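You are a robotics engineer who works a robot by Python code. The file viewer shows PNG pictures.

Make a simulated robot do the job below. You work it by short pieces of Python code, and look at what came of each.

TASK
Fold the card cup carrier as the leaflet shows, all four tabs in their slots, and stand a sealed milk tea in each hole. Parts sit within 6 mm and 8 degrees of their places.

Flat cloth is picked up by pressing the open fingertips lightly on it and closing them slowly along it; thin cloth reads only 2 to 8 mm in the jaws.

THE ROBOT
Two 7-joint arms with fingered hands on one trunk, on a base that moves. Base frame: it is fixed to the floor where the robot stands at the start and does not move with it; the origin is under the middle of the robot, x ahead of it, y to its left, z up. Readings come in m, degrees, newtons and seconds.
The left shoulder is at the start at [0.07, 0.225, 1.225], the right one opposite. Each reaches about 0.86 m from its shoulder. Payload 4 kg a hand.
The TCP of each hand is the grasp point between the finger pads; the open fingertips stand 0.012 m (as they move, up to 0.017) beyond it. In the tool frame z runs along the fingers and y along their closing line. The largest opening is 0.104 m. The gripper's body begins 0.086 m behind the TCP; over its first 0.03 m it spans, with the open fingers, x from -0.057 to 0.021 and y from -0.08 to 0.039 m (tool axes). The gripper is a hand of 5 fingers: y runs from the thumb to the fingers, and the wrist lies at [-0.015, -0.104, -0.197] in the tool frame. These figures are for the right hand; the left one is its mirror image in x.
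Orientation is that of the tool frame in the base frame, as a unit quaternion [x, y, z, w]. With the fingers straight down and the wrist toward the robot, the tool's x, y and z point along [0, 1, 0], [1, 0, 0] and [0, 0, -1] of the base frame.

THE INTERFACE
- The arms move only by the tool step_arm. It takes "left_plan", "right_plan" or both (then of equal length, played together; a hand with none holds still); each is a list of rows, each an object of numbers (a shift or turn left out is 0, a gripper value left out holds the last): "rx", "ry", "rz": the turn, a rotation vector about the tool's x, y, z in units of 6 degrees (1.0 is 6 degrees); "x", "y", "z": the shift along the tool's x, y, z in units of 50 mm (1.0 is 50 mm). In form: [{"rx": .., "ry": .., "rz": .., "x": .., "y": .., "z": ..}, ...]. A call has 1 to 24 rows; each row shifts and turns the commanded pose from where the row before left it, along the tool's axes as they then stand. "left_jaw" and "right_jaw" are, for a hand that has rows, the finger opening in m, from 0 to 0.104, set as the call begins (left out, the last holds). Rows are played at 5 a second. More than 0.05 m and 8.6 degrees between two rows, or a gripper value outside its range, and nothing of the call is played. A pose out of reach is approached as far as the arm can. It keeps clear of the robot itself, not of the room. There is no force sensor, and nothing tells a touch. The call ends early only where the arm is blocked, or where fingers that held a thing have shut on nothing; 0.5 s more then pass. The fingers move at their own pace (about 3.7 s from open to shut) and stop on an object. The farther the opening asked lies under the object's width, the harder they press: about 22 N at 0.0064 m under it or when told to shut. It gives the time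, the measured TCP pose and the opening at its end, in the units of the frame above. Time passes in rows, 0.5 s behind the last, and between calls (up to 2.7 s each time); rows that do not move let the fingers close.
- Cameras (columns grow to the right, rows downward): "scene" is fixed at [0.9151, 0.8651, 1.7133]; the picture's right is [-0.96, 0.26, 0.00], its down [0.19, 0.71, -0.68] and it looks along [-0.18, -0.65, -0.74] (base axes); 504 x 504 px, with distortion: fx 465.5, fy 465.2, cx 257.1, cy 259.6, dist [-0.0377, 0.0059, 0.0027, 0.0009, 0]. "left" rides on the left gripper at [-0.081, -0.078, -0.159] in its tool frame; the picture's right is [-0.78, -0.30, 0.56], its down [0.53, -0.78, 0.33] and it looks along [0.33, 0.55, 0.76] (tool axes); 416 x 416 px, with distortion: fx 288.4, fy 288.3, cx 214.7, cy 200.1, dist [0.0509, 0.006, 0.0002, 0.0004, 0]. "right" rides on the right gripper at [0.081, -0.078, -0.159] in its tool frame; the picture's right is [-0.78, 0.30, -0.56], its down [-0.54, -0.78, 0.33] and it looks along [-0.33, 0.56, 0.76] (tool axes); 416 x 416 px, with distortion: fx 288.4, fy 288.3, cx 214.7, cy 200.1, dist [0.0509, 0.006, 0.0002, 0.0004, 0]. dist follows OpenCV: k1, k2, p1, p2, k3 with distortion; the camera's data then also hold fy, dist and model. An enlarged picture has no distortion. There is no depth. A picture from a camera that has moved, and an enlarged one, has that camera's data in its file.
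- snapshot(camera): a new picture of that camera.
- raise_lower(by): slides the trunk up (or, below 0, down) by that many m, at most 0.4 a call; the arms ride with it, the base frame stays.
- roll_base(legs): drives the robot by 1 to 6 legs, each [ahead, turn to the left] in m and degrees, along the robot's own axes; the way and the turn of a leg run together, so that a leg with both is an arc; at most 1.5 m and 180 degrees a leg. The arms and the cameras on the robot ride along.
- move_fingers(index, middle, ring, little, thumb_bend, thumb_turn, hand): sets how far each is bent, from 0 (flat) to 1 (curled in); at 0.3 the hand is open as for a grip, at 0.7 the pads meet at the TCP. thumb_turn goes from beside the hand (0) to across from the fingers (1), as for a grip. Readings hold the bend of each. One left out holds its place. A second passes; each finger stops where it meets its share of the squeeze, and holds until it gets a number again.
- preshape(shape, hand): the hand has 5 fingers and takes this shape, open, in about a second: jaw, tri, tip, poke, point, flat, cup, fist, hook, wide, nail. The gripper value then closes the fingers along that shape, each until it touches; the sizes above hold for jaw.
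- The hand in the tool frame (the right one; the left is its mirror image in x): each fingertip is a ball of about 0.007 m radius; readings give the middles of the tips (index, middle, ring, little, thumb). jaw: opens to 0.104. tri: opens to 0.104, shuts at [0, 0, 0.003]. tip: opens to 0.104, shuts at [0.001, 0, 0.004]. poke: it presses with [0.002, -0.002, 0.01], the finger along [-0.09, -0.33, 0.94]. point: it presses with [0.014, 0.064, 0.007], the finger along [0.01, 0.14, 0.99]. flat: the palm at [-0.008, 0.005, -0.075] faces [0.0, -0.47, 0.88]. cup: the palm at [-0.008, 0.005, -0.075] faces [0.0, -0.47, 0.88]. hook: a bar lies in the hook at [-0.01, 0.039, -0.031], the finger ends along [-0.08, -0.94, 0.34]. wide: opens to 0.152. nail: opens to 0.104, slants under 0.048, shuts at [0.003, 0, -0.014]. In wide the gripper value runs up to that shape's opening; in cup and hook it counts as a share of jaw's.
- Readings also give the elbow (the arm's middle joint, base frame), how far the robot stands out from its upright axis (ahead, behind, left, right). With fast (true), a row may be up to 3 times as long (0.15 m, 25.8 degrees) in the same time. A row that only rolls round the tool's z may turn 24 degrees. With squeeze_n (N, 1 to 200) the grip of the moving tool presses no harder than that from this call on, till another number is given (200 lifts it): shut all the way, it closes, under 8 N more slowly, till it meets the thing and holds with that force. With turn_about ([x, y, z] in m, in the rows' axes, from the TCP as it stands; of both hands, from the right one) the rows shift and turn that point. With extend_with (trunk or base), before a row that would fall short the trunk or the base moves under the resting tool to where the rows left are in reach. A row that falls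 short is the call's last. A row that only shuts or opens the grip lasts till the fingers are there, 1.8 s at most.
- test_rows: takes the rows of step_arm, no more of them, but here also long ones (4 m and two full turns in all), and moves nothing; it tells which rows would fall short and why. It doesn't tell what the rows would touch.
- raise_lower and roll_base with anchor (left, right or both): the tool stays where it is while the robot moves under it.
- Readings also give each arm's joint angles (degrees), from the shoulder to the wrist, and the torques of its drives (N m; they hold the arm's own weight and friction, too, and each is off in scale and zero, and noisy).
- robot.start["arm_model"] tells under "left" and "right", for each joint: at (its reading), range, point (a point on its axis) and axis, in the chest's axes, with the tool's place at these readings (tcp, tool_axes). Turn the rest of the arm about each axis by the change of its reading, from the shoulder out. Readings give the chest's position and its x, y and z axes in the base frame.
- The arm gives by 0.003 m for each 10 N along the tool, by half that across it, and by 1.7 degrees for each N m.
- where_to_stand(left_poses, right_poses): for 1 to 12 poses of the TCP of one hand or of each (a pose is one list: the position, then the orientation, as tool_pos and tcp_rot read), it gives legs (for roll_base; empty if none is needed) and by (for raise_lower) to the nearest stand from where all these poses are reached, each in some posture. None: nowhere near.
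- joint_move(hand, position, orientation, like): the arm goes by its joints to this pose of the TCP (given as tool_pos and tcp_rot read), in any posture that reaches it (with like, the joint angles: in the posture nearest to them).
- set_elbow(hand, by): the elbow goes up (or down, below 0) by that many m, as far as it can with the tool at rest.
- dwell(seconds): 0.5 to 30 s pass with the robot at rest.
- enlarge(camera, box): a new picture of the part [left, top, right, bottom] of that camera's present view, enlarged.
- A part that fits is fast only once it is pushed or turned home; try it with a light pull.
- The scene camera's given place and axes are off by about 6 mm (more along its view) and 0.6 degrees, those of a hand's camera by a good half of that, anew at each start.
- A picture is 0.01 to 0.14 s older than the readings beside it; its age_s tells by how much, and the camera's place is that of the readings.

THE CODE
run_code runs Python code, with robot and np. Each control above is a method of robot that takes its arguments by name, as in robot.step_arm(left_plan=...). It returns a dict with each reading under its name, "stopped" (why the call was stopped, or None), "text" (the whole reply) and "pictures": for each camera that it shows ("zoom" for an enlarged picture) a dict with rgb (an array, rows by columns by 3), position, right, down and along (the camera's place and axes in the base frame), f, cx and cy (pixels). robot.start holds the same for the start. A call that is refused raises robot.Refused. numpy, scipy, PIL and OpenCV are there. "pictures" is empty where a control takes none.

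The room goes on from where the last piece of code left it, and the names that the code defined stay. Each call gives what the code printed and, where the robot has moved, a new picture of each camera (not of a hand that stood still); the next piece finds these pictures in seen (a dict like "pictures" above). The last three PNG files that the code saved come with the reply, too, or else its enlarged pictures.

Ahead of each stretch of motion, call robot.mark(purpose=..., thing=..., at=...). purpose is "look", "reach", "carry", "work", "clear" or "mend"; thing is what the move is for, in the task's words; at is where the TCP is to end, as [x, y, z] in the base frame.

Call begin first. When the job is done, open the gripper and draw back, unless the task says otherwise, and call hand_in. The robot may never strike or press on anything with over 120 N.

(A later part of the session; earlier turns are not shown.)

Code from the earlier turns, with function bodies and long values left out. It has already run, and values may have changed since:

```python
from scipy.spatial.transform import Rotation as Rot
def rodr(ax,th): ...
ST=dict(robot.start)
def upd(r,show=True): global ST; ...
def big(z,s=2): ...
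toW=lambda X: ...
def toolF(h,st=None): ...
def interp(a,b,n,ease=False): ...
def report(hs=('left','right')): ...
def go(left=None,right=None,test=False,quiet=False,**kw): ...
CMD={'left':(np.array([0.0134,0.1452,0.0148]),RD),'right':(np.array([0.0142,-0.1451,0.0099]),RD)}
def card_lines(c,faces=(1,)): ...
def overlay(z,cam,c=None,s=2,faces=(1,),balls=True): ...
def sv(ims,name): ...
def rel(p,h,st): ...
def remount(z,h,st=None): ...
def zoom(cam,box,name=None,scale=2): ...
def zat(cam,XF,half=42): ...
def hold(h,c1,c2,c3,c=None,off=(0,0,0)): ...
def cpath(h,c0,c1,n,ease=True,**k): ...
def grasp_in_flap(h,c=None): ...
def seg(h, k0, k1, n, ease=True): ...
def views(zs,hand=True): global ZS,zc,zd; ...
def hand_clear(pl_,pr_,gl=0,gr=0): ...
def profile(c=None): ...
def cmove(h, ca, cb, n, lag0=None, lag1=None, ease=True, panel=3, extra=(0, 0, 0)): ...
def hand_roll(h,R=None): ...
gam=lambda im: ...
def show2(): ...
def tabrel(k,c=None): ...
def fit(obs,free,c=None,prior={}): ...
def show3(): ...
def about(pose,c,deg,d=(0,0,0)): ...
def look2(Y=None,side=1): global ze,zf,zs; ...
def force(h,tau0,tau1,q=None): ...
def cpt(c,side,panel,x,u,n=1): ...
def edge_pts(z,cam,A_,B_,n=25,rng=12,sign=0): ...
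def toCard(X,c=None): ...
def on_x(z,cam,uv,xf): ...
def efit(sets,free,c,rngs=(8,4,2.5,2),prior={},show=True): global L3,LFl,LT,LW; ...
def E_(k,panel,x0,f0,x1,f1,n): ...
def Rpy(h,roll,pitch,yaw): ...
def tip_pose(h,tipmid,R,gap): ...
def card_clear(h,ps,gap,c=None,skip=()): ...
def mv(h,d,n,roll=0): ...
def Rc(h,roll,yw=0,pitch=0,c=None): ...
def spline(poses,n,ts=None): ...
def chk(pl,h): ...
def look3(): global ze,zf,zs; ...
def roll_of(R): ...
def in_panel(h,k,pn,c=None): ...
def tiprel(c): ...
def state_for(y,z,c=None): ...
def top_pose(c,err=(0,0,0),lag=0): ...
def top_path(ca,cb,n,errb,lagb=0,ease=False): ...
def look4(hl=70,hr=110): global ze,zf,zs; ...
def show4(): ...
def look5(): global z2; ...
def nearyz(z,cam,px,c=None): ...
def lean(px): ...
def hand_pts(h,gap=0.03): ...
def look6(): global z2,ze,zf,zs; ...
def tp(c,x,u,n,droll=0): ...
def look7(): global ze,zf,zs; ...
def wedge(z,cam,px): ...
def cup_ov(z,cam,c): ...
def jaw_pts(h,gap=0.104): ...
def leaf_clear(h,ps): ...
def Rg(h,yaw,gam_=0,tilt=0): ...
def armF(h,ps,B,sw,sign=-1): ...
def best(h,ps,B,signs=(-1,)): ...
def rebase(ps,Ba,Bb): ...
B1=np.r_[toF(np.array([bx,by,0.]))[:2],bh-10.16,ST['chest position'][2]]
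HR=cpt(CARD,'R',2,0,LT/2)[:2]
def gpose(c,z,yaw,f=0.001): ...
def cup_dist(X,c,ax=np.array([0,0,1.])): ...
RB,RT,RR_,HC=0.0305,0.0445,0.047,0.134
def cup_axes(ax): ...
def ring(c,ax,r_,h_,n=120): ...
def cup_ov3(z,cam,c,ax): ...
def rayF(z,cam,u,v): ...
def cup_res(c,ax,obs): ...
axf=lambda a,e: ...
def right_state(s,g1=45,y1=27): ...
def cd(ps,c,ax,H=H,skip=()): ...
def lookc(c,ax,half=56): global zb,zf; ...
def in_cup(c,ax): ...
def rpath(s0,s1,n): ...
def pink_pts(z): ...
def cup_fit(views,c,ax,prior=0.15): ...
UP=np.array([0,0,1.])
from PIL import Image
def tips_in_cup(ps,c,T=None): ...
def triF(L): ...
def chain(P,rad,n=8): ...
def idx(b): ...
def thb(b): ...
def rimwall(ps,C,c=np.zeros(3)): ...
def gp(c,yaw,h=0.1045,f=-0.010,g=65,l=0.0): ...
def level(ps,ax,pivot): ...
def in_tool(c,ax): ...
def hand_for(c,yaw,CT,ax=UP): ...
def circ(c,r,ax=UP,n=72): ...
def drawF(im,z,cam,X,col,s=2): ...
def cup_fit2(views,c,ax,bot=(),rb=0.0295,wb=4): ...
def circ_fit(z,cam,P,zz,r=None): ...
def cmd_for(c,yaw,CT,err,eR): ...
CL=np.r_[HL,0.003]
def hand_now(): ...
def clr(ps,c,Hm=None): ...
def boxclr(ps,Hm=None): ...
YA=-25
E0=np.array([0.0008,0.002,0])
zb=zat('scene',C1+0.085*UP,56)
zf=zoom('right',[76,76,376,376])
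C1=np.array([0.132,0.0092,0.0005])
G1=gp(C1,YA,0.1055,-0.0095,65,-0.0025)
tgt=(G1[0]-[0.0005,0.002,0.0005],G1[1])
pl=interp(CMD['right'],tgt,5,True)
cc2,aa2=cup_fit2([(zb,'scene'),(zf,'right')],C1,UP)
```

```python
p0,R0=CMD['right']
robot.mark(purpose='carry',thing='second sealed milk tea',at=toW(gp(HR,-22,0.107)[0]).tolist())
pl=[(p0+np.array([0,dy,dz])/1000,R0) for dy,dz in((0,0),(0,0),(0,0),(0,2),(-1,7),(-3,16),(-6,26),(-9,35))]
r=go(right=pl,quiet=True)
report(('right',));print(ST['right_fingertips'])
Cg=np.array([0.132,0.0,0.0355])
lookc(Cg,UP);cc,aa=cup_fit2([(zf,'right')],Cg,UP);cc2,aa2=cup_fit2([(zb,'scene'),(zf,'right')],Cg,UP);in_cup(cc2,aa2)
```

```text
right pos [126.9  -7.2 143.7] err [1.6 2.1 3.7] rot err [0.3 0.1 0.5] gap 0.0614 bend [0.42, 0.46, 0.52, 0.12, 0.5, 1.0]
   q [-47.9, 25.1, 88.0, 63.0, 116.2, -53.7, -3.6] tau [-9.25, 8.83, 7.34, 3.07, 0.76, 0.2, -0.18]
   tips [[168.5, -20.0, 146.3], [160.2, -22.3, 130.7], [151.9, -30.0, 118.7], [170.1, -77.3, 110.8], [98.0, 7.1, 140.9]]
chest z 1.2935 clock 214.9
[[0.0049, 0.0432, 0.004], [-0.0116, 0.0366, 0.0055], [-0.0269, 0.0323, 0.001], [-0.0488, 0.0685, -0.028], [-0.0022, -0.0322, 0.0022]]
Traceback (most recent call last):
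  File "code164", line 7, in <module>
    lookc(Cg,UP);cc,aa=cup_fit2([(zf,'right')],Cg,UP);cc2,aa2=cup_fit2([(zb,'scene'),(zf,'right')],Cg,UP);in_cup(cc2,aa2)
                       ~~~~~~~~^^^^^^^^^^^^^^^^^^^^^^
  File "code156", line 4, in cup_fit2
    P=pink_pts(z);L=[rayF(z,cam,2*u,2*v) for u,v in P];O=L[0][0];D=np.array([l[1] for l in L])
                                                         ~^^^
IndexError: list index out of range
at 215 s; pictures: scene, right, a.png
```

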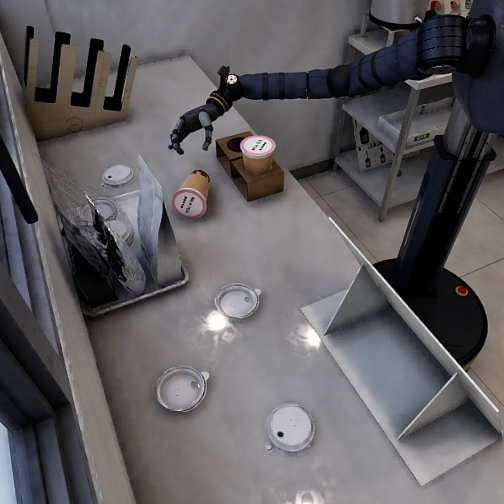

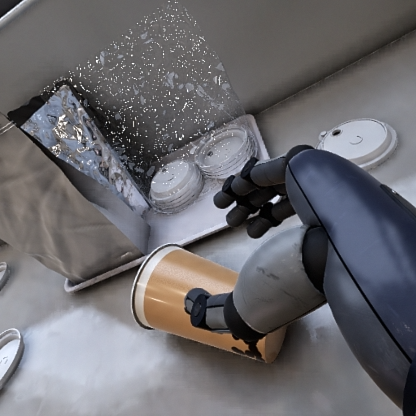

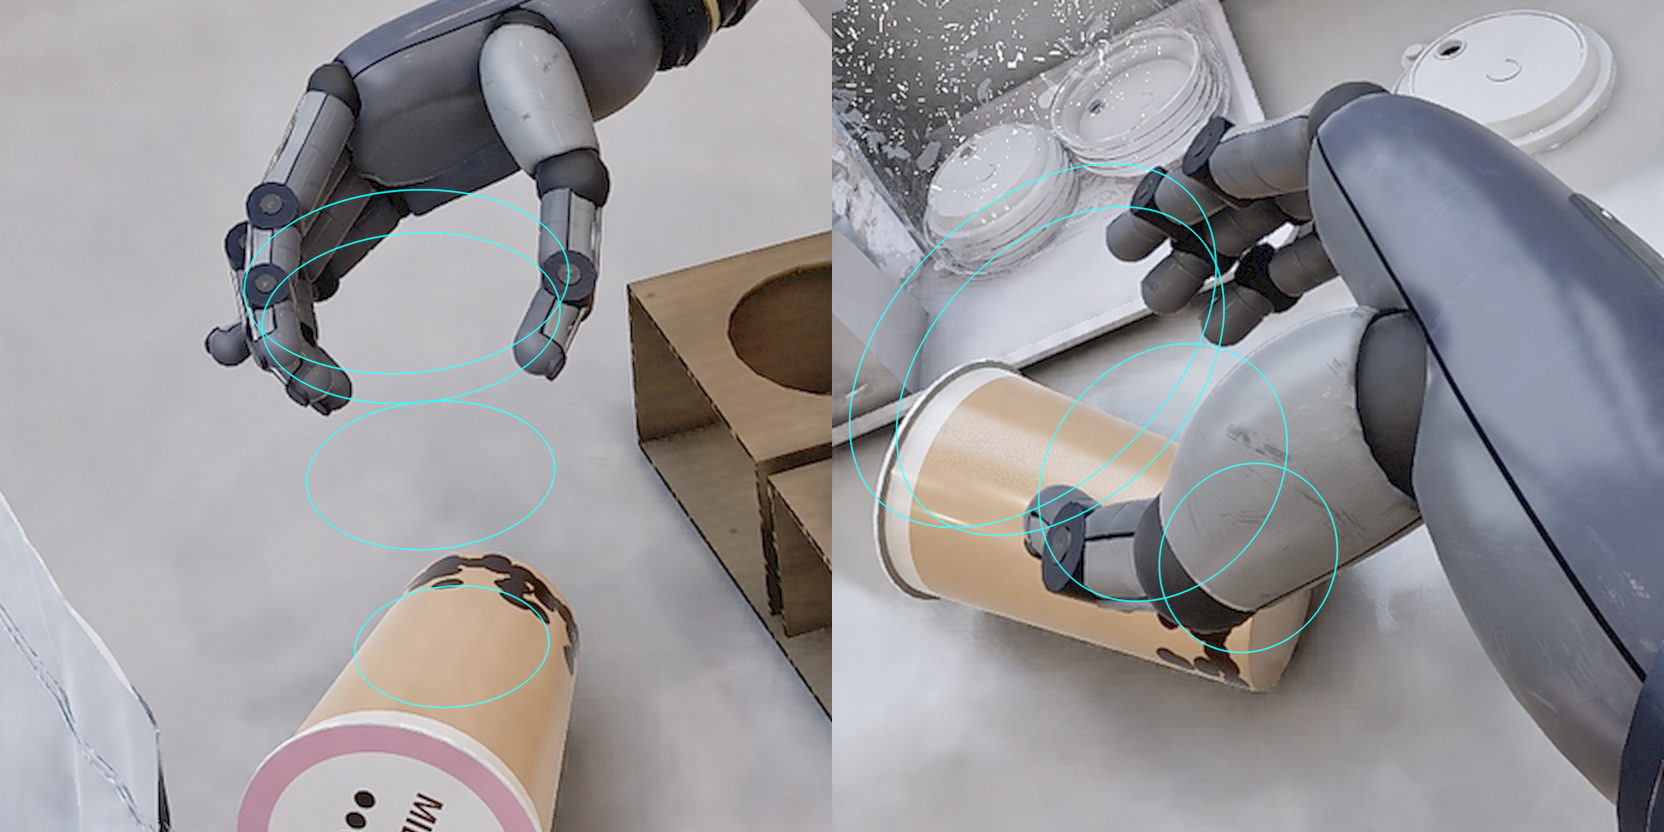

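```python
za=zat('scene',np.array([0.165,0.09,0.04]),42);z1=zoom('right',[110,200,310,400])
a0=np.array([np.cos(np.radians(60))*np.cos(np.radians(7)),np.sin(np.radians(60))*np.cos(np.radians(7)),np.sin(np.radians(7))])
cl,al=cup_fit([(za,'scene')],np.array([0.135,0.03,0.031]),a0,0.3)
sv([gam(cup_ov3(za,'scene',cl,al)),gam(cup_ov3(z1,'right',cl,al))],'a.png')
s=robot.snapshot(camera='scene')['pictures']['scene']
Image.fromarray(s['rgb']).resize((1008,1008),Image.BICUBIC).save('s.png')
```

```text
top [188.1 104.5  49.1] bottom [116.7  -7.3  29.7] elev 8.3 az 57.4 med res 0.16 [165]
at 215 s; pictures: a.png, s.png
```

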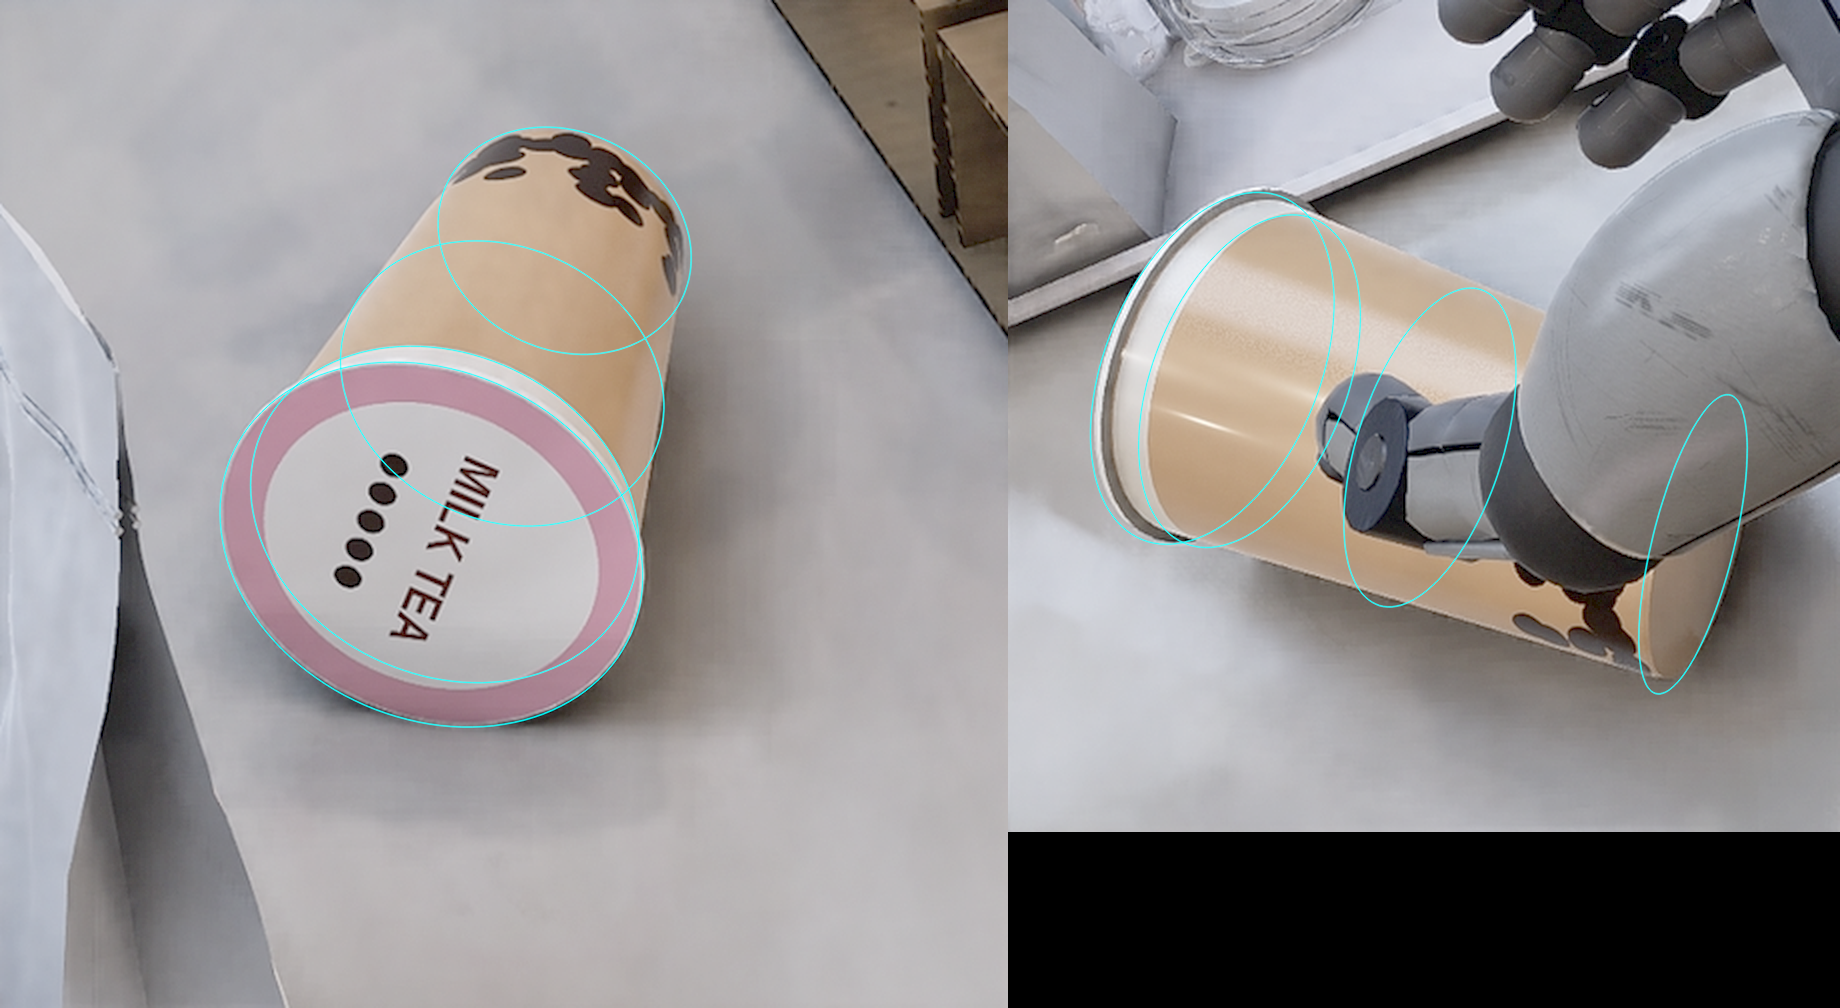

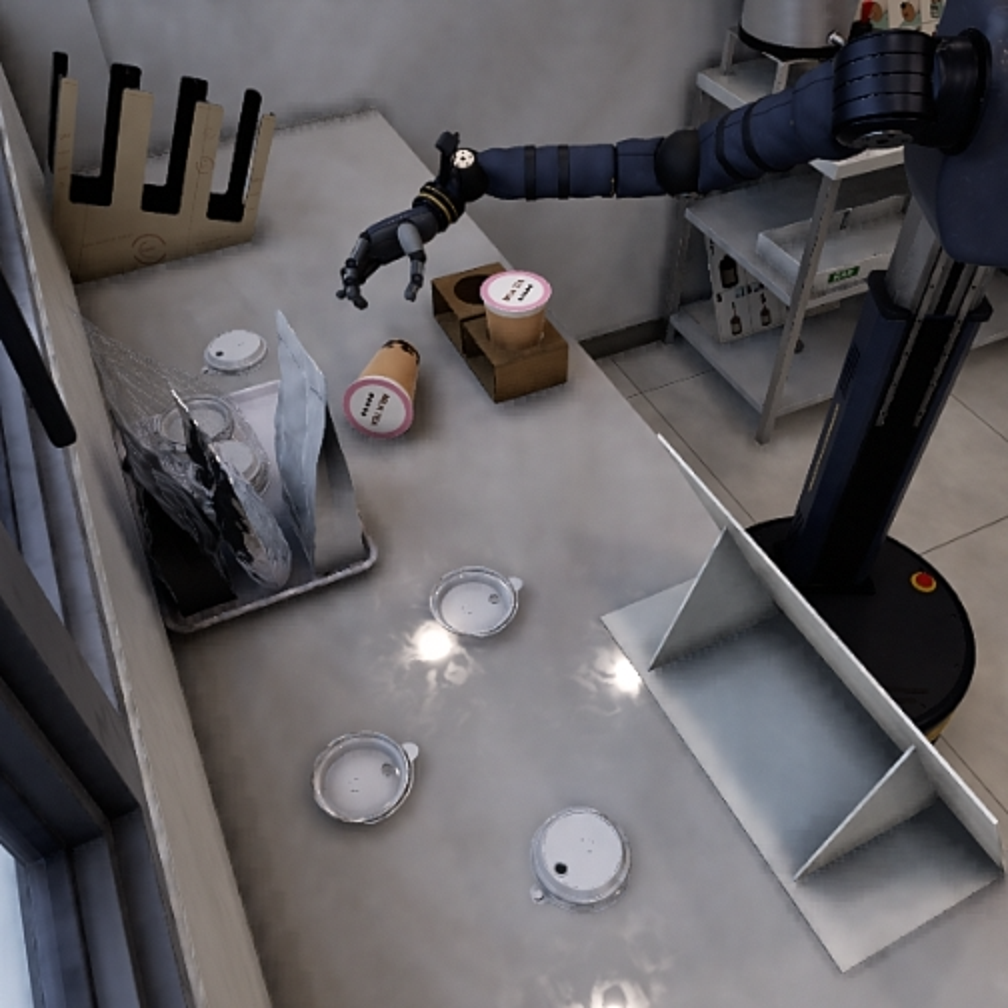

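```python
za=zat('scene',np.array([0.26,0.13,0.06]),85);z1=zoom('right',[0,0,416,416])
def grid(im,z,cam,zz):
    for X in(0.22,0.24,0.26,0.28): drawF(im,z,cam,np.array([[X,y,zz] for y in np.linspace(-0.05,0.32,12)]),(255,0,0) if X==0.24 else (0,255,255))
    for Y in(0,0.1,0.2,0.3): drawF(im,z,cam,np.array([[x,Y,zz] for x in np.linspace(0.2,0.3,5)]),(255,255,0))
    return im
sv([grid(np.ascontiguousarray(gam(big(z))),z,cam,0.012) for z,cam in((za,'scene'),(z1,'right'))],'a.png')
print('now',[np.round(np.array(rimwall((np.array([0,0.005,0.104]),Rg('right',0,68)),f)[:2])*1000,1) for f in(idx(.19),thb(.25))])
for g in(62,68,72):
  for h in(0.102,0.106):
    for f in(0.0,0.005):
      for l in(0,-0.003):
        ps=(np.array([l,f,h]),Rg('right',0,g));o=[]
        for F_ in(idx,thb):
            for b in np.arange(.1,.6,.002):
                a=rimwall(ps,F_(b))
                if min(a[0],a[1])<=0:break
            o.append((round(float(b),3),round(float(a[0])*1000,1),round(float(a[1])*1000,1),(a[2][1:]*1000).round().tolist()))
        T=np.array([(ps[0]+ps[1]@np.array(t))*1000 for t in((-.0115,.045,.005),(-.028,.042,0.002),(-.002,-.046,.003))])
        print(g,h,f,l,o,T[:,1:].round().tolist())
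```

```text
now [array([1.9, 4.3]), array([8.2, 9.8])]
62 0.102 0.0 0 [(0.256, -0.0, 2.4, [-25.0, 125.0]), (0.384, 2.9, -0.2, [-7.0, 106.0])] [[-1.0, 89.0], [-11.0, 76.0], [2.0, 99.0]]
62 0.102 0.0 -0.003 [(0.202, -0.0, 2.5, [-33.0, 130.0]), (0.408, 3.8, -0.0, [-4.0, 104.0])] [[-1.0, 89.0], [-11.0, 76.0], [2.0, 99.0]]
62 0.102 0.005 0 [(0.192, -0.0, 2.6, [-28.0, 130.0]), (0.37, 0.7, -0.0, [-21.0, 116.0])] [[4.0, 89.0], [-6.0, 76.0], [7.0, 99.0]]
62 0.102 0.005 -0.003 [(0.13, -0.1, 2.9, [-29.0, 131.0]), (0.402, 1.4, -0.0, [-17.0, 114.0])] [[4.0, 89.0], [-6.0, 76.0], [7.0, 99.0]]
62 0.106 0.0 0 [(0.248, -0.0, 2.4, [-25.0, 129.0]), (0.38, 1.1, -0.2, [-7.0, 110.0])] [[-1.0, 93.0], [-11.0, 80.0], [2.0, 103.0]]
62 0.106 0.0 -0.003 [(0.202, -0.1, 2.5, [-26.0, 130.0]), (0.404, 2.0, -0.0, [-4.0, 108.0])] [[-1.0, 93.0], [-11.0, 80.0], [2.0, 103.0]]
62 0.106 0.005 0 [(0.196, -0.1, 3.5, [-21.0, 130.0]), (0.352, -0.1, 1.0, [-21.0, 120.0])] [[4.0, 93.0], [-6.0, 80.0], [7.0, 103.0]]
62 0.106 0.005 -0.003 [(0.142, -0.1, 4.0, [-21.0, 130.0]), (0.394, -0.1, 0.3, [-17.0, 118.0])] [[4.0, 93.0], [-6.0, 80.0], [7.0, 103.0]]
68 0.102 0.0 0 [(0.312, 0.6, -0.0, [-20.0, 119.0]), (0.384, 6.4, -0.1, [-5.0, 104.0])] [[0.0, 89.0], [-9.0, 75.0], [2.0, 99.0]]
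68 0.102 0.0 -0.003 [(0.274, 0.0, -0.1, [-21.0, 119.0]), (0.41, 7.1, -0.2, [-4.0, 104.0])] [[0.0, 89.0], [-9.0, 75.0], [2.0, 99.0]]
68 0.102 0.005 0 [(0.252, -0.0, 1.7, [-26.0, 124.0]), (0.378, 3.9, -0.1, [-18.0, 112.0])] [[5.0, 89.0], [-4.0, 75.0], [7.0, 99.0]]
68 0.102 0.005 -0.003 [(0.188, -0.0, 2.2, [-31.0, 127.0]), (0.406, 4.8, -0.1, [-2.0, 105.0])] [[5.0, 89.0], [-4.0, 75.0], [7.0, 99.0]]
68 0.106 0.0 0 [(0.284, -0.0, 1.5, [-21.0, 123.0]), (0.38, 4.1, -0.1, [-5.0, 108.0])] [[0.0, 93.0], [-9.0, 79.0], [2.0, 103.0]]
68 0.106 0.0 -0.003 [(0.236, -0.0, 1.9, [-25.0, 125.0]), (0.406, 4.8, -0.2, [-4.0, 108.0])] [[0.0, 93.0], [-9.0, 79.0], [2.0, 103.0]]
68 0.106 0.005 0 [(0.228, -0.1, 2.4, [-31.0, 131.0]), (0.374, 1.8, -0.1, [-18.0, 116.0])] [[5.0, 93.0], [-4.0, 79.0], [7.0, 103.0]]
68 0.106 0.005 -0.003 [(0.174, -0.1, 2.4, [-31.0, 131.0]), (0.402, 2.6, -0.1, [-5.0, 110.0])] [[5.0, 93.0], [-4.0, 79.0], [7.0, 103.0]]
72 0.102 0.0 0 [(0.32, 2.7, -0.1, [-18.0, 116.0]), (0.384, 8.9, -0.1, [-5.0, 104.0])] [[1.0, 90.0], [-7.0, 75.0], [2.0, 99.0]]
72 0.102 0.0 -0.003 [(0.282, 2.2, -0.0, [-22.0, 118.0]), (0.41, 9.6, -0.2, [-1.0, 102.0])] [[1.0, 90.0], [-7.0, 75.0], [2.0, 99.0]]
72 0.102 0.005 0 [(0.292, 1.0, -0.0, [-20.0, 119.0]), (0.38, 6.5, -0.1, [-6.0, 105.0])] [[6.0, 90.0], [-2.0, 75.0], [7.0, 99.0]]
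72 0.102 0.005 -0.003 [(0.25, 0.4, -0.0, [-24.0, 121.0]), (0.406, 7.4, -0.0, [-2.0, 104.0])] [[6.0, 90.0], [-2.0, 75.0], [7.0, 99.0]]
72 0.106 0.0 0 [(0.314, 0.5, -0.1, [-18.0, 120.0]), (0.38, 6.3, -0.1, [-5.0, 108.0])] [[1.0, 94.0], [-7.0, 79.0], [2.0, 103.0]]
72 0.106 0.0 -0.003 [(0.276, 0.1, -0.0, [-22.0, 122.0]), (0.406, 6.9, -0.1, [-4.0, 107.0])] [[1.0, 94.0], [-7.0, 79.0], [2.0, 103.0]]
72 0.106 0.005 0 [(0.26, -0.0, 1.6, [-24.0, 124.0]), (0.376, 4.1, -0.1, [-6.0, 110.0])] [[6.0, 94.0], [-2.0, 79.0], [7.0, 103.0]]
72 0.106 0.005 -0.003 [(0.206, -0.0, 2.2, [-28.0, 126.0]), (0.402, 4.8, -0.0, [-2.0, 108.0])] [[6.0, 94.0], [-2.0, 79.0], [7.0, 103.0]]
at 215 s; pictures: a.png
```

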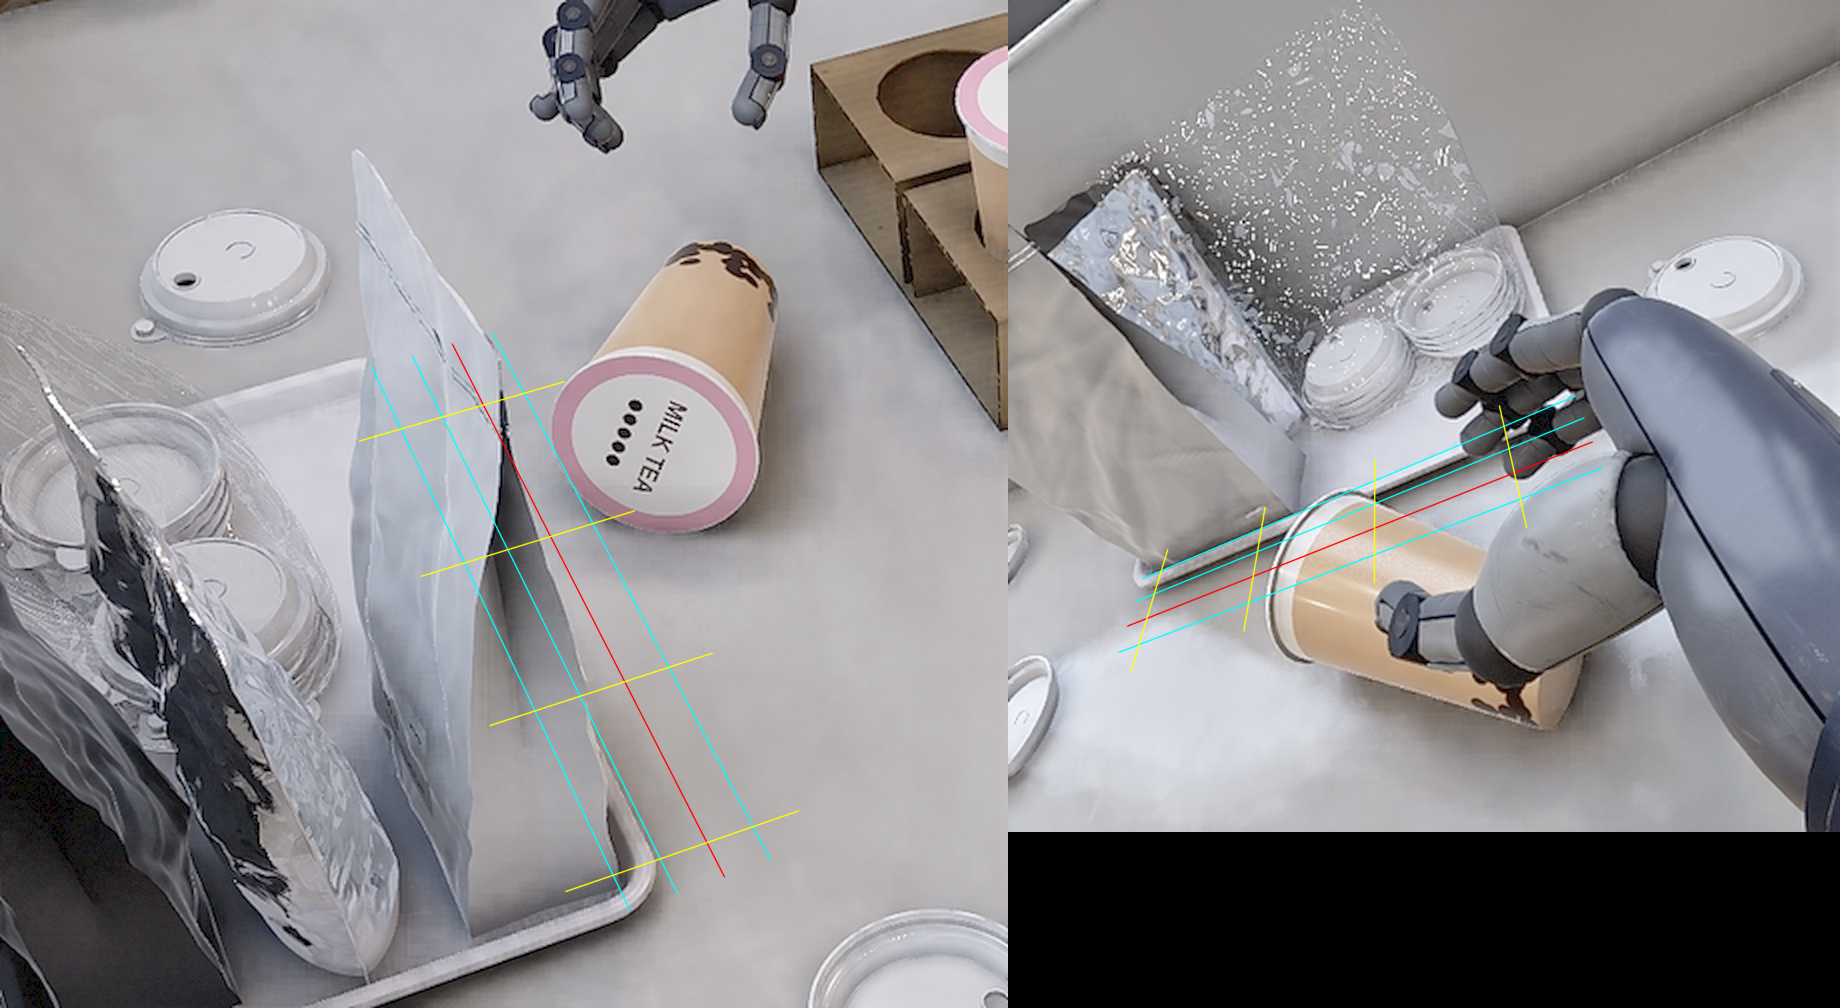

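```python
tp=np.array([0.1887,0.103,0.0475]);bt=np.array([0.1182,-0.0097,0.031]);al=(tp-bt)/np.linalg.norm(tp-bt);cl=tp-HC*al
za=zat('scene',np.array([0.165,0.09,0.04]),42);z1=zoom('right',[110,200,310,400])
sv([gam(cup_ov3(za,'scene',cl,al)),gam(cup_ov3(z1,'right',cl,al))],'a.png')
def on_cup(c,a,h=0.105,f=0.004,g=72,l=-0.001):
    az=np.degrees(np.arctan2(a[1],a[0]));p,R=gp((0,0),az-90,h,f,g,l);k=np.cross(UP,a);Q=rodr(k/np.linalg.norm(k),np.arccos(a[2]));return (c+Q@p,Q@R)
def hand_model(bi,bt,Tm,Tr,Tl):
    P=[idx(bi),thb(bt)]
    for t,m in((Tm,(-9,29,-78)),(Tr,(-28,27,-79)),(Tl,(-45,22,-82))):
        m=np.array(m,float);t=np.array(t,float);P.append(chain([t,(t+m)/2+[0,7,-3],m],[7,8,9.5]))
    return np.vstack(P+[jaw_pts('right',0.11)[12:]])
HN=hand_model(.14,.225,(-12,66,3),(-28,65,-2),(-55,84,-42))
GL=on_cup(cl,al);PRE=on_cup(cl,al,f=-0.040)
print(GL[0],PRE[0],best('right',GL,B1),best('right',PRE,B1))
def clr2(ps,c,a,Hm=None):
    Hm=HN if Hm is None else Hm
    d=cup_dist(ps[0]+Hm[:,:3]@ps[1].T,c,a)-Hm[:,3];return round(float(d.min())*1000),int(d.argmin())
A=CMD['right'];n=15;rv=Rot.from_matrix(A[1].T@PRE[1]).as_rotvec();P2=on_cup(cl,al,f=-0.075)[0]
pp=spline([A,(np.array([0.150,0.042,0.140]),A[1]),(P2,A[1]),(PRE[0],A[1])],n,[0,6,11,15]);pl=[]
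for i in range(n):
    t=min(1,(i+1)/14);s=0.45*t+0.55*(3*t*t-2*t**3);pl.append((pp[i][0]-E0*t,A[1]@Rot.from_rotvec(rv*s).as_matrix()))
chk(pl,'right')
for ps in pl+interp(PRE,GL,4):
    X=ps[0]+HN[:,:3]@ps[1].T
    print((ps[0]*1000).round(),clr2(ps,cl,al),clr(ps,CL),boxclr(ps),'maxX',round((X[:,0]+HN[:,3]).max(),3),best('right',ps,B1))
r=go(right=pl+interp(pl[-1],GL,3),test=True)
```

```text
[0.1729 0.0795 0.04  ] [0.17   0.075  0.0836] [(37, 45, 305, 81)] [(31, 45, 308, 86)]
right max step mm 0.0106 deg 6.9
[130.   0. 140.] (70, 64) 50 78 maxX 0.209 [(33, 30, 450, 67)]
[134.  10. 140.] (68, 64) 52 80 maxX 0.213 [(33, 30, 448, 71)]
[138.  18. 140.] (67, 64) 55 83 maxX 0.217 [(33, 30, 445, 76)]
[142.  26. 140.] (66, 64) 59 86 maxX 0.221 [(34, 30, 442, 80)]
[146.  34. 140.] (66, 64) 64 89 maxX 0.225 [(34, 30, 438, 84)]
[150.  41. 140.] (67, 64) 69 91 maxX 0.229 [(35, 30, 433, 87)]
[154.  48. 139.] (65, 48) 75 94 maxX 0.233 [(36, 30, 423, 89)]
[158.  55. 135.] (62, 48) 81 94 maxX 0.237 [(38, 30, 407, 91)]
[162.  62. 130.] (58, 48) 88 94 maxX 0.241 [(36, 30, 387, 91)]
[165.  67. 124.] (54, 48) 93 93 maxX 0.244 [(33, 30, 365, 91)]
[167.  70. 118.] (50, 48) 97 92 maxX 0.245 [(32, 45, 351, 91)]
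[168.  71. 112.] (46, 48) 100 89 maxX 0.246 [(32, 45, 334, 89)]
[169.  72. 103.] (41, 48) 103 86 maxX 0.246 [(30, 45, 320, 88)]
[169.  73.  94.] (36, 48) 106 84 maxX 0.247 [(30, 45, 310, 87)]
[169.  73.  84.] (30, 48) 107 81 maxX 0.247 [(31, 45, 310, 86)]
[171.  76.  73.] (24, 48) 103 81 maxX 0.248 [(32, 45, 307, 85)]
[171.  77.  62.] (19, 13) 99 82 maxX 0.249 [(34, 45, 306, 83)]
[172.  78.  51.] (12, 17) 95 83 maxX 0.25 [(35, 45, 305, 82)]
[173.  80.  40.] (5, 18) 92 84 maxX 0.25 [(37, 45, 305, 81)]
every row is in reach
right fingertips at the last pose, as now bent (base frame): [[0.874, -0.107, 0.894], [0.863, -0.119, 0.895], [0.856, -0.132, 0.904], [0.881, -0.16, 0.936], [0.803, -0.084, 0.898]]
at 215 s; pictures: scene, a.png
```

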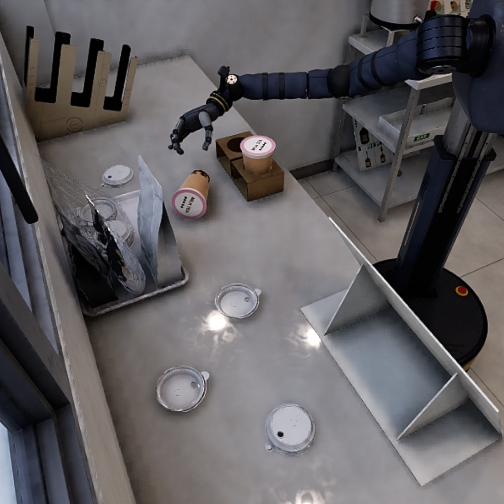

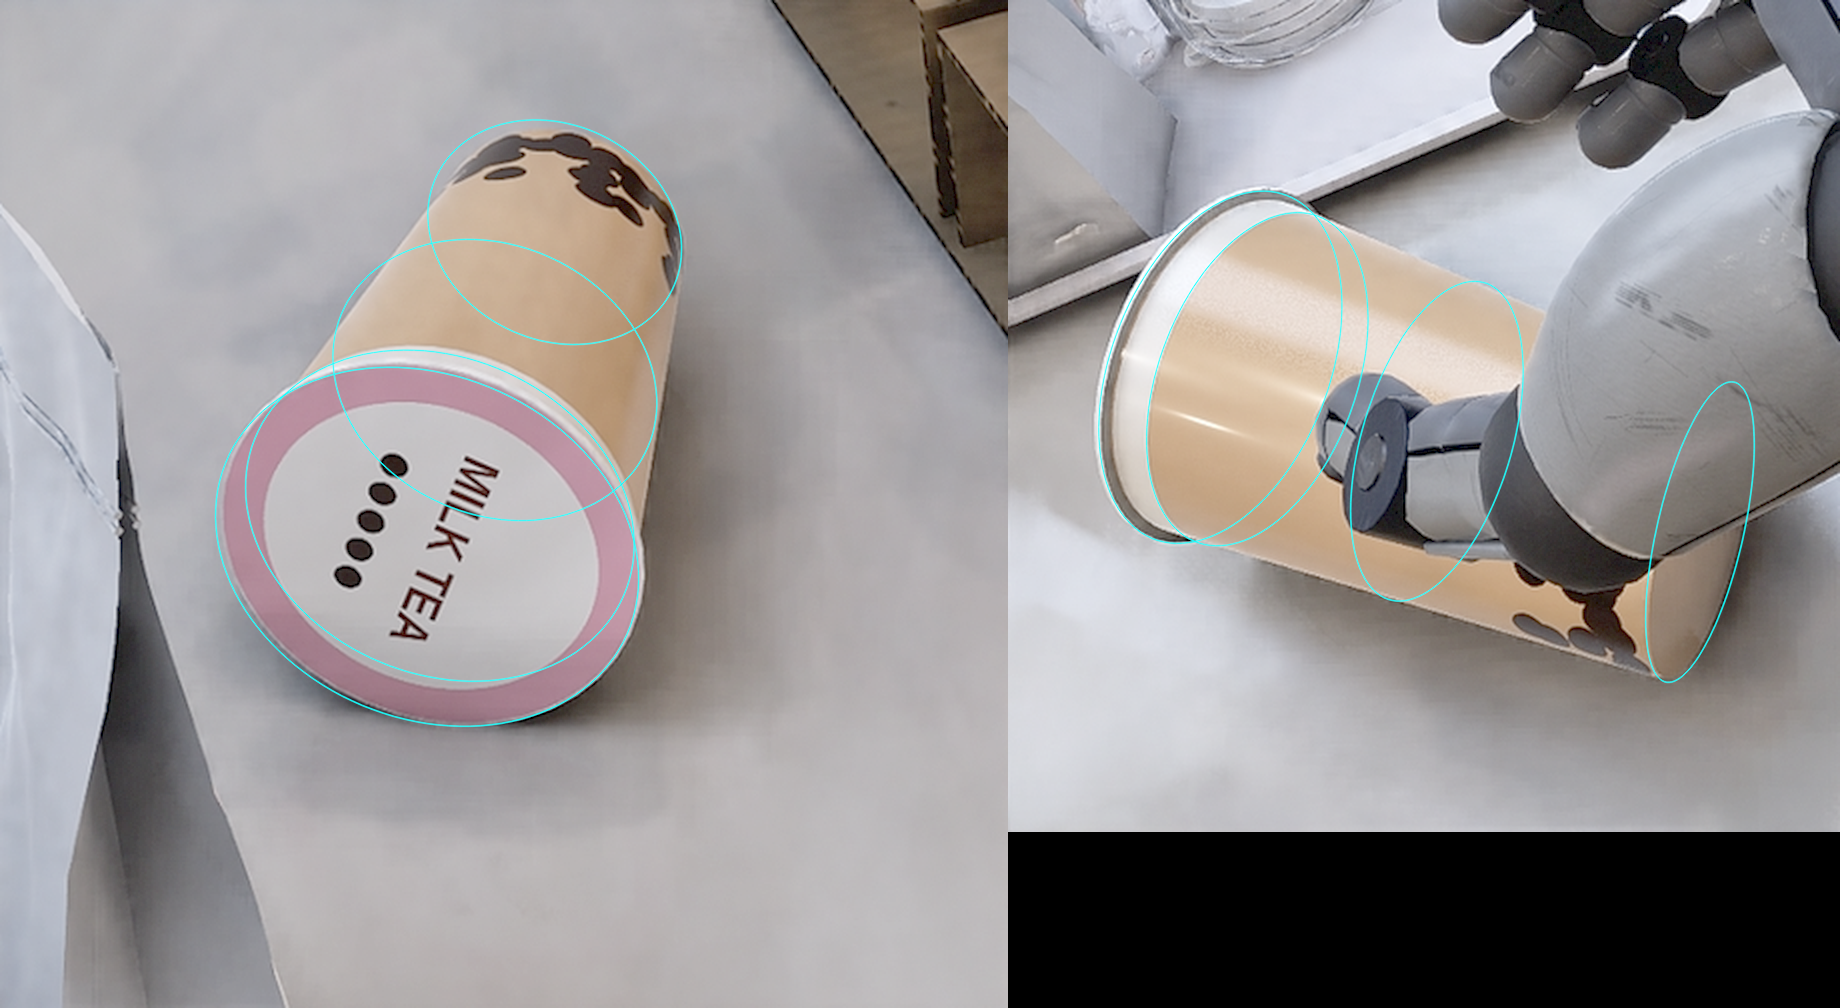

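```python
robot.mark(purpose='mend',thing='tipped sealed milk tea',at=toW(GL[0]).tolist())
r=upd(robot.move_fingers(index=.15,middle=.26,ring=.26,little=.04,thumb_bend=.18,thumb_turn=1,hand='right'),False)
print(ST['right_bend'],ST['right_fingertips'])
HN=hand_now();print([clr2(ps,cl,al)[0] for ps in pl])
if min(clr2(ps,cl,al)[0] for ps in pl)>15:
    r=go(right=pl,quiet=True)
report(('right',));print(ST['right_fingertips'])
za=zat('scene',np.array([0.165,0.08,0.06]),50);z1=zoom('right',[60,100,360,400])
sv([gam(cup_ov3(za,'scene',cl,al))[88:920,88:920],gam(cup_ov3(z1,'right',cl,al))],'a.png');in_cup(cl,al)
```

```text
[0.2, 0.26, 0.31, 0.09, 0.28, 0.96] [[0.0081, 0.073, -0.0045], [-0.0111, 0.0649, 0.0042], [-0.0279, 0.059, -0.0008], [-0.051, 0.0697, -0.0292], [0.001, -0.0682, -0.0021]]
[66, 64, 63, 62, 62, 63, 62, 60, 56, 52, 48, 44, 39, 34, 28]
right pos [170.   73.5  84.4] err [0.8 0.6 0.8] rot err [0.2 0.1 0.4] gap 0.1324 bend [0.15, 0.26, 0.26, 0.08, 0.2, 0.97]
   q [-46.0, 47.5, 59.3, 85.1, 25.4, -79.1, 54.8] tau [-2.76, 9.79, 9.6, 2.07, -0.68, 0.39, -0.07]
   tips [[241.3, 40.0, 89.7], [220.4, 29.3, 83.4], [211.0, 16.4, 90.4], [207.0, -1.5, 122.4], [111.3, 109.6, 86.3]]
chest z 1.2936 clock 219.8
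[[0.0077, 0.0783, -0.0071], [-0.0109, 0.0661, 0.0029], [-0.0278, 0.0648, -0.001], [-0.0509, 0.0707, -0.0292], [-0.0003, -0.0689, -0.0017]]
tips (h,lat,fwd,gap to wall) [[113.9, 77.9, -45.3, 40.4], [93.1, 65.8, -41.5, 30.3], [78.2, 64.6, -50.4, 36.1], [64.9, 70.6, -84.4, 65.5], [103.7, -69.3, -42.6, 32.8]]
at 220 s; pictures: scene, right, a.png
```

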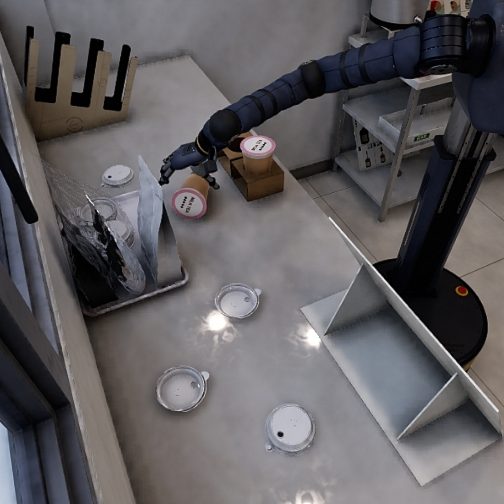

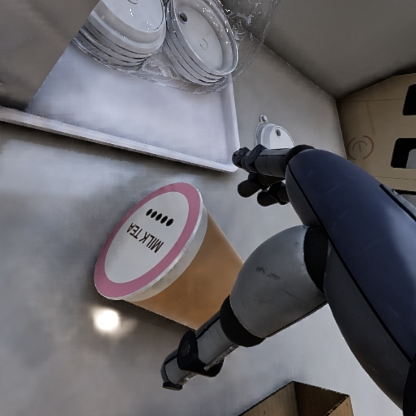

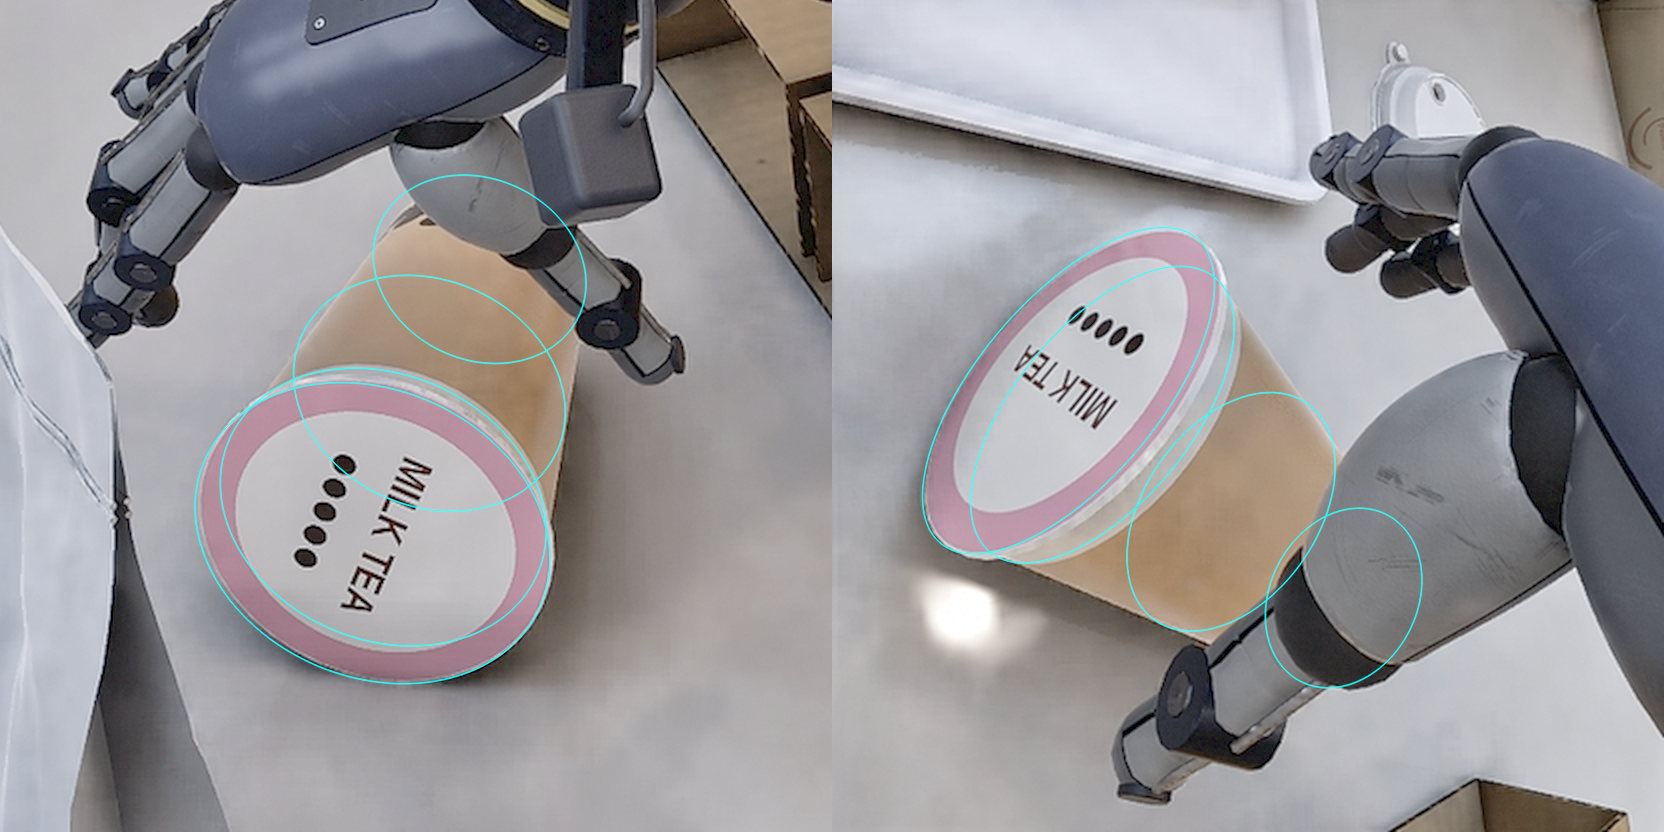

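```python
c_,a_=cup_fit2([(za,'scene'),(z1,'right')],cl,al);c_r,a_r=cup_fit2([(z1,'right')],cl,al)
tp=c_+HC*a_;tp[2]=0.048;az=np.radians(57.7);al=np.array([np.cos(az)*np.cos(np.radians(7.1)),np.sin(az)*np.cos(np.radians(7.1)),np.sin(np.radians(7.1))]);cl=tp-HC*al
GL=on_cup(cl,al);HN=hand_now();print(GL[0],clr2(GL,cl,al))
eR=toolF('right')[1]@CMD['right'][1].T
tgt=(GL[0]-[0.0007,0.0007,0.001],eR.T@GL[1])
pl=interp(CMD['right'],tgt,6,True);chk(pl,'right')
r=go(right=pl,quiet=True)
report(('right',));print(ST['right_fingertips'])
za=zat('scene',np.array([0.165,0.08,0.05]),46);z1=zoom('right',[100,110,400,410])
sv([gam(cup_ov3(za,'scene',cl,al))[88:920,88:920],gam(cup_ov3(z1,'right',cl,al))],'a.png');in_cup(cl,al)
c_,a_=cup_fit2([(za,'scene'),(z1,'right')],cl,al)
```

```text
top [187.9 102.3  47.6] bottom [116.9  -9.7  28.3] elev 8.3 az 57.6 med 0.22
top [188.1 102.5  48.5] bottom [116.7  -9.3  29.3] elev 8.2 az 57.4 med 0.14
[0.1719 0.0789 0.0404] (5, 18)
right max step mm 0.0091 deg 0.1
right pos [172.9  81.5  37.1] err [ 1.7  3.3 -2.4] rot err [0.1 0.4 0. ] gap 0.1338 bend [0.14, 0.26, 0.26, 0.08, 0.2, 0.97]
   q [-41.9, 47.3, 51.4, 80.3, 22.7, -74.6, 58.9] tau [-1.83, 10.32, 9.06, 2.2, -0.78, 0.35, -0.03]
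   tips [[245.7, 46.6, 42.9], [222.5, 36.3, 36.1], [212.9, 23.7, 43.2], [208.6, 5.9, 75.2], [115.0, 118.8, 39.0]]
chest z 1.2943 clock 221.4
[[0.0086, 0.0801, -0.0079], [-0.0109, 0.0661, 0.0029], [-0.0278, 0.0648, -0.001], [-0.0509, 0.0707, -0.0292], [-0.0003, -0.0689, -0.0017]]
tips (h,lat,fwd,gap to wall) [[117.3, 78.7, 2.8, 28.7], [95.5, 64.5, 7.0, 17.2], [80.7, 63.1, -1.9, 17.0], [67.5, 68.9, -35.9, 33.0], [108.0, -70.4, 6.0, 21.6]]
top [188.9 105.8  50.2] bottom [116.   -5.4  33.4] elev 7.2 az 56.7 med 0.48
at 221 s; pictures: scene, right, a.png
```

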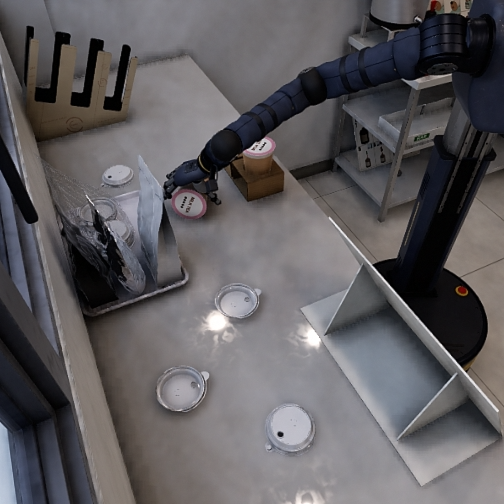

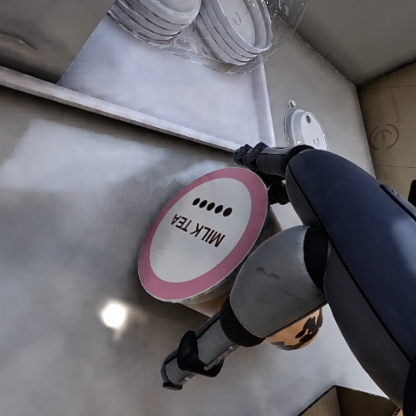

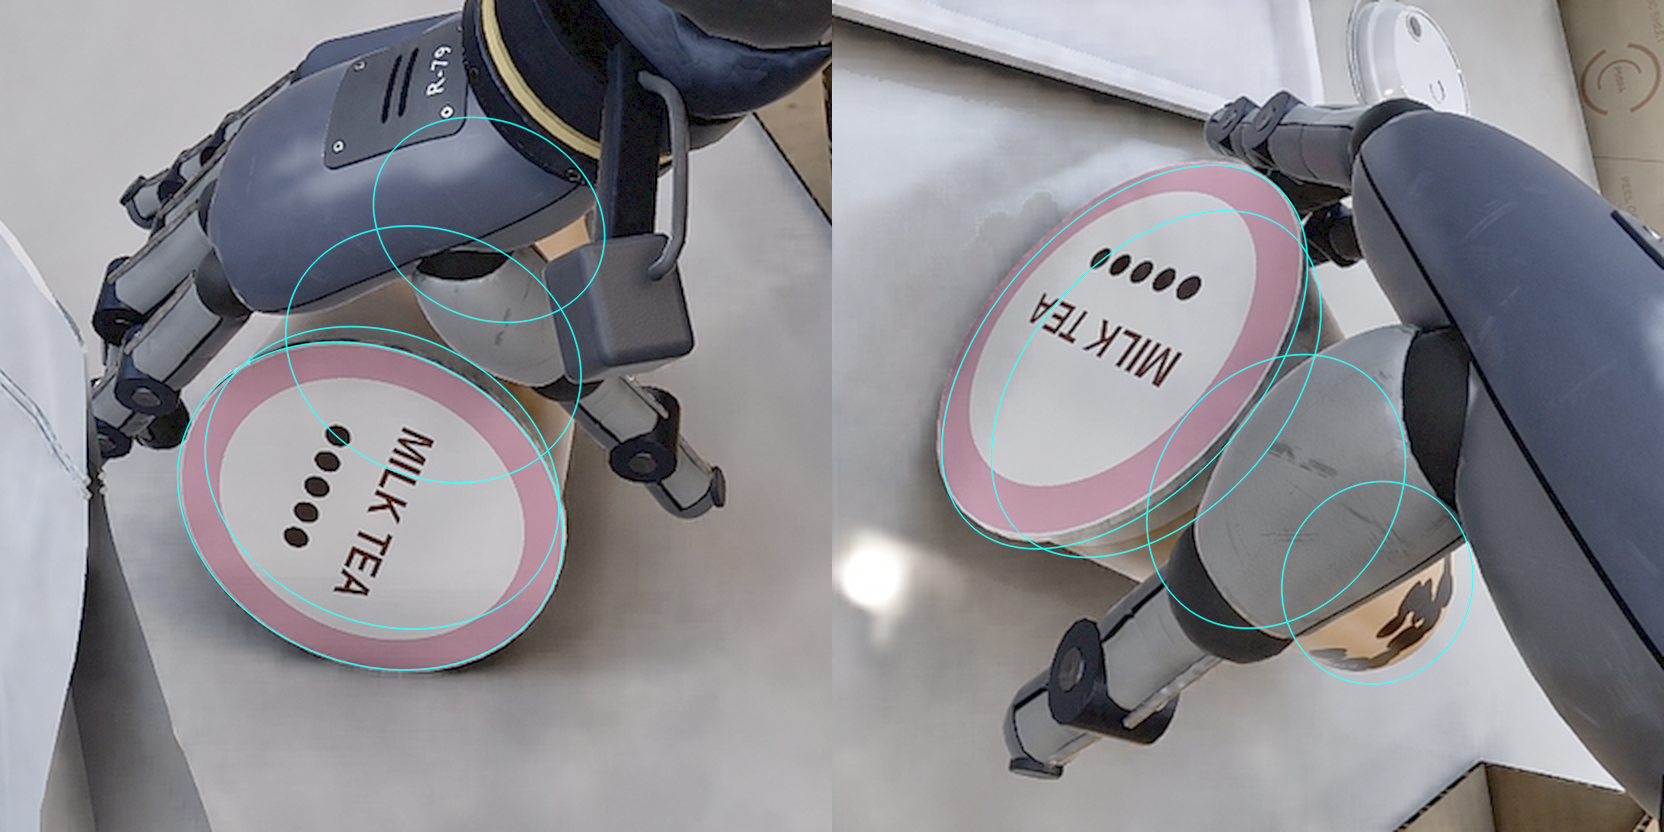

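```python
br=[(u-832,v) for u,v in[(1297,641),(1320,660),(1350,670),(1385,667),(1418,648),(1443,618),(1454,588),(1455,560)]]
c_r,a_r=cup_fit2([(z1,'right')],cl,al,[(z1,'right',br)]);in_cup(c_r,a_r)
HN=hand_now();ps=toolF('right');d=cup_dist(ps[0]+HN[:,:3]@ps[1].T,c_r,a_r)-HN[:,3];print([round(d[a:b].min()*1000,1) for a,b in((0,24),(24,48),(48,64),(64,80),(80,96),(96,108))])
z2=zoom('right',[230,135,310,215]);z3=zat('scene',np.array([0.215,0.06,0.075]),18)
sv([gam(big(z3))[88:920,88:920],gam(big(z2))],'a.png')
```

```text
top [189.8 102.4  46.8] bottom [118.8  -9.6  28.1] elev 8.1 az 57.6 med 0.12
tips (h,lat,fwd,gap to wall) [[116.4, 77.1, 1.3, 27.2], [94.5, 63.0, 5.1, 15.6], [79.8, 61.6, -4.1, 15.7], [67.2, 67.4, -38.3, 32.9], [106.9, -71.9, 4.2, 23.1]]
[np.float64(2.1), np.float64(11.4), np.float64(10.0), np.float64(13.1), np.float64(32.1), np.float64(4.6)]
at 221 s; pictures: a.png
```

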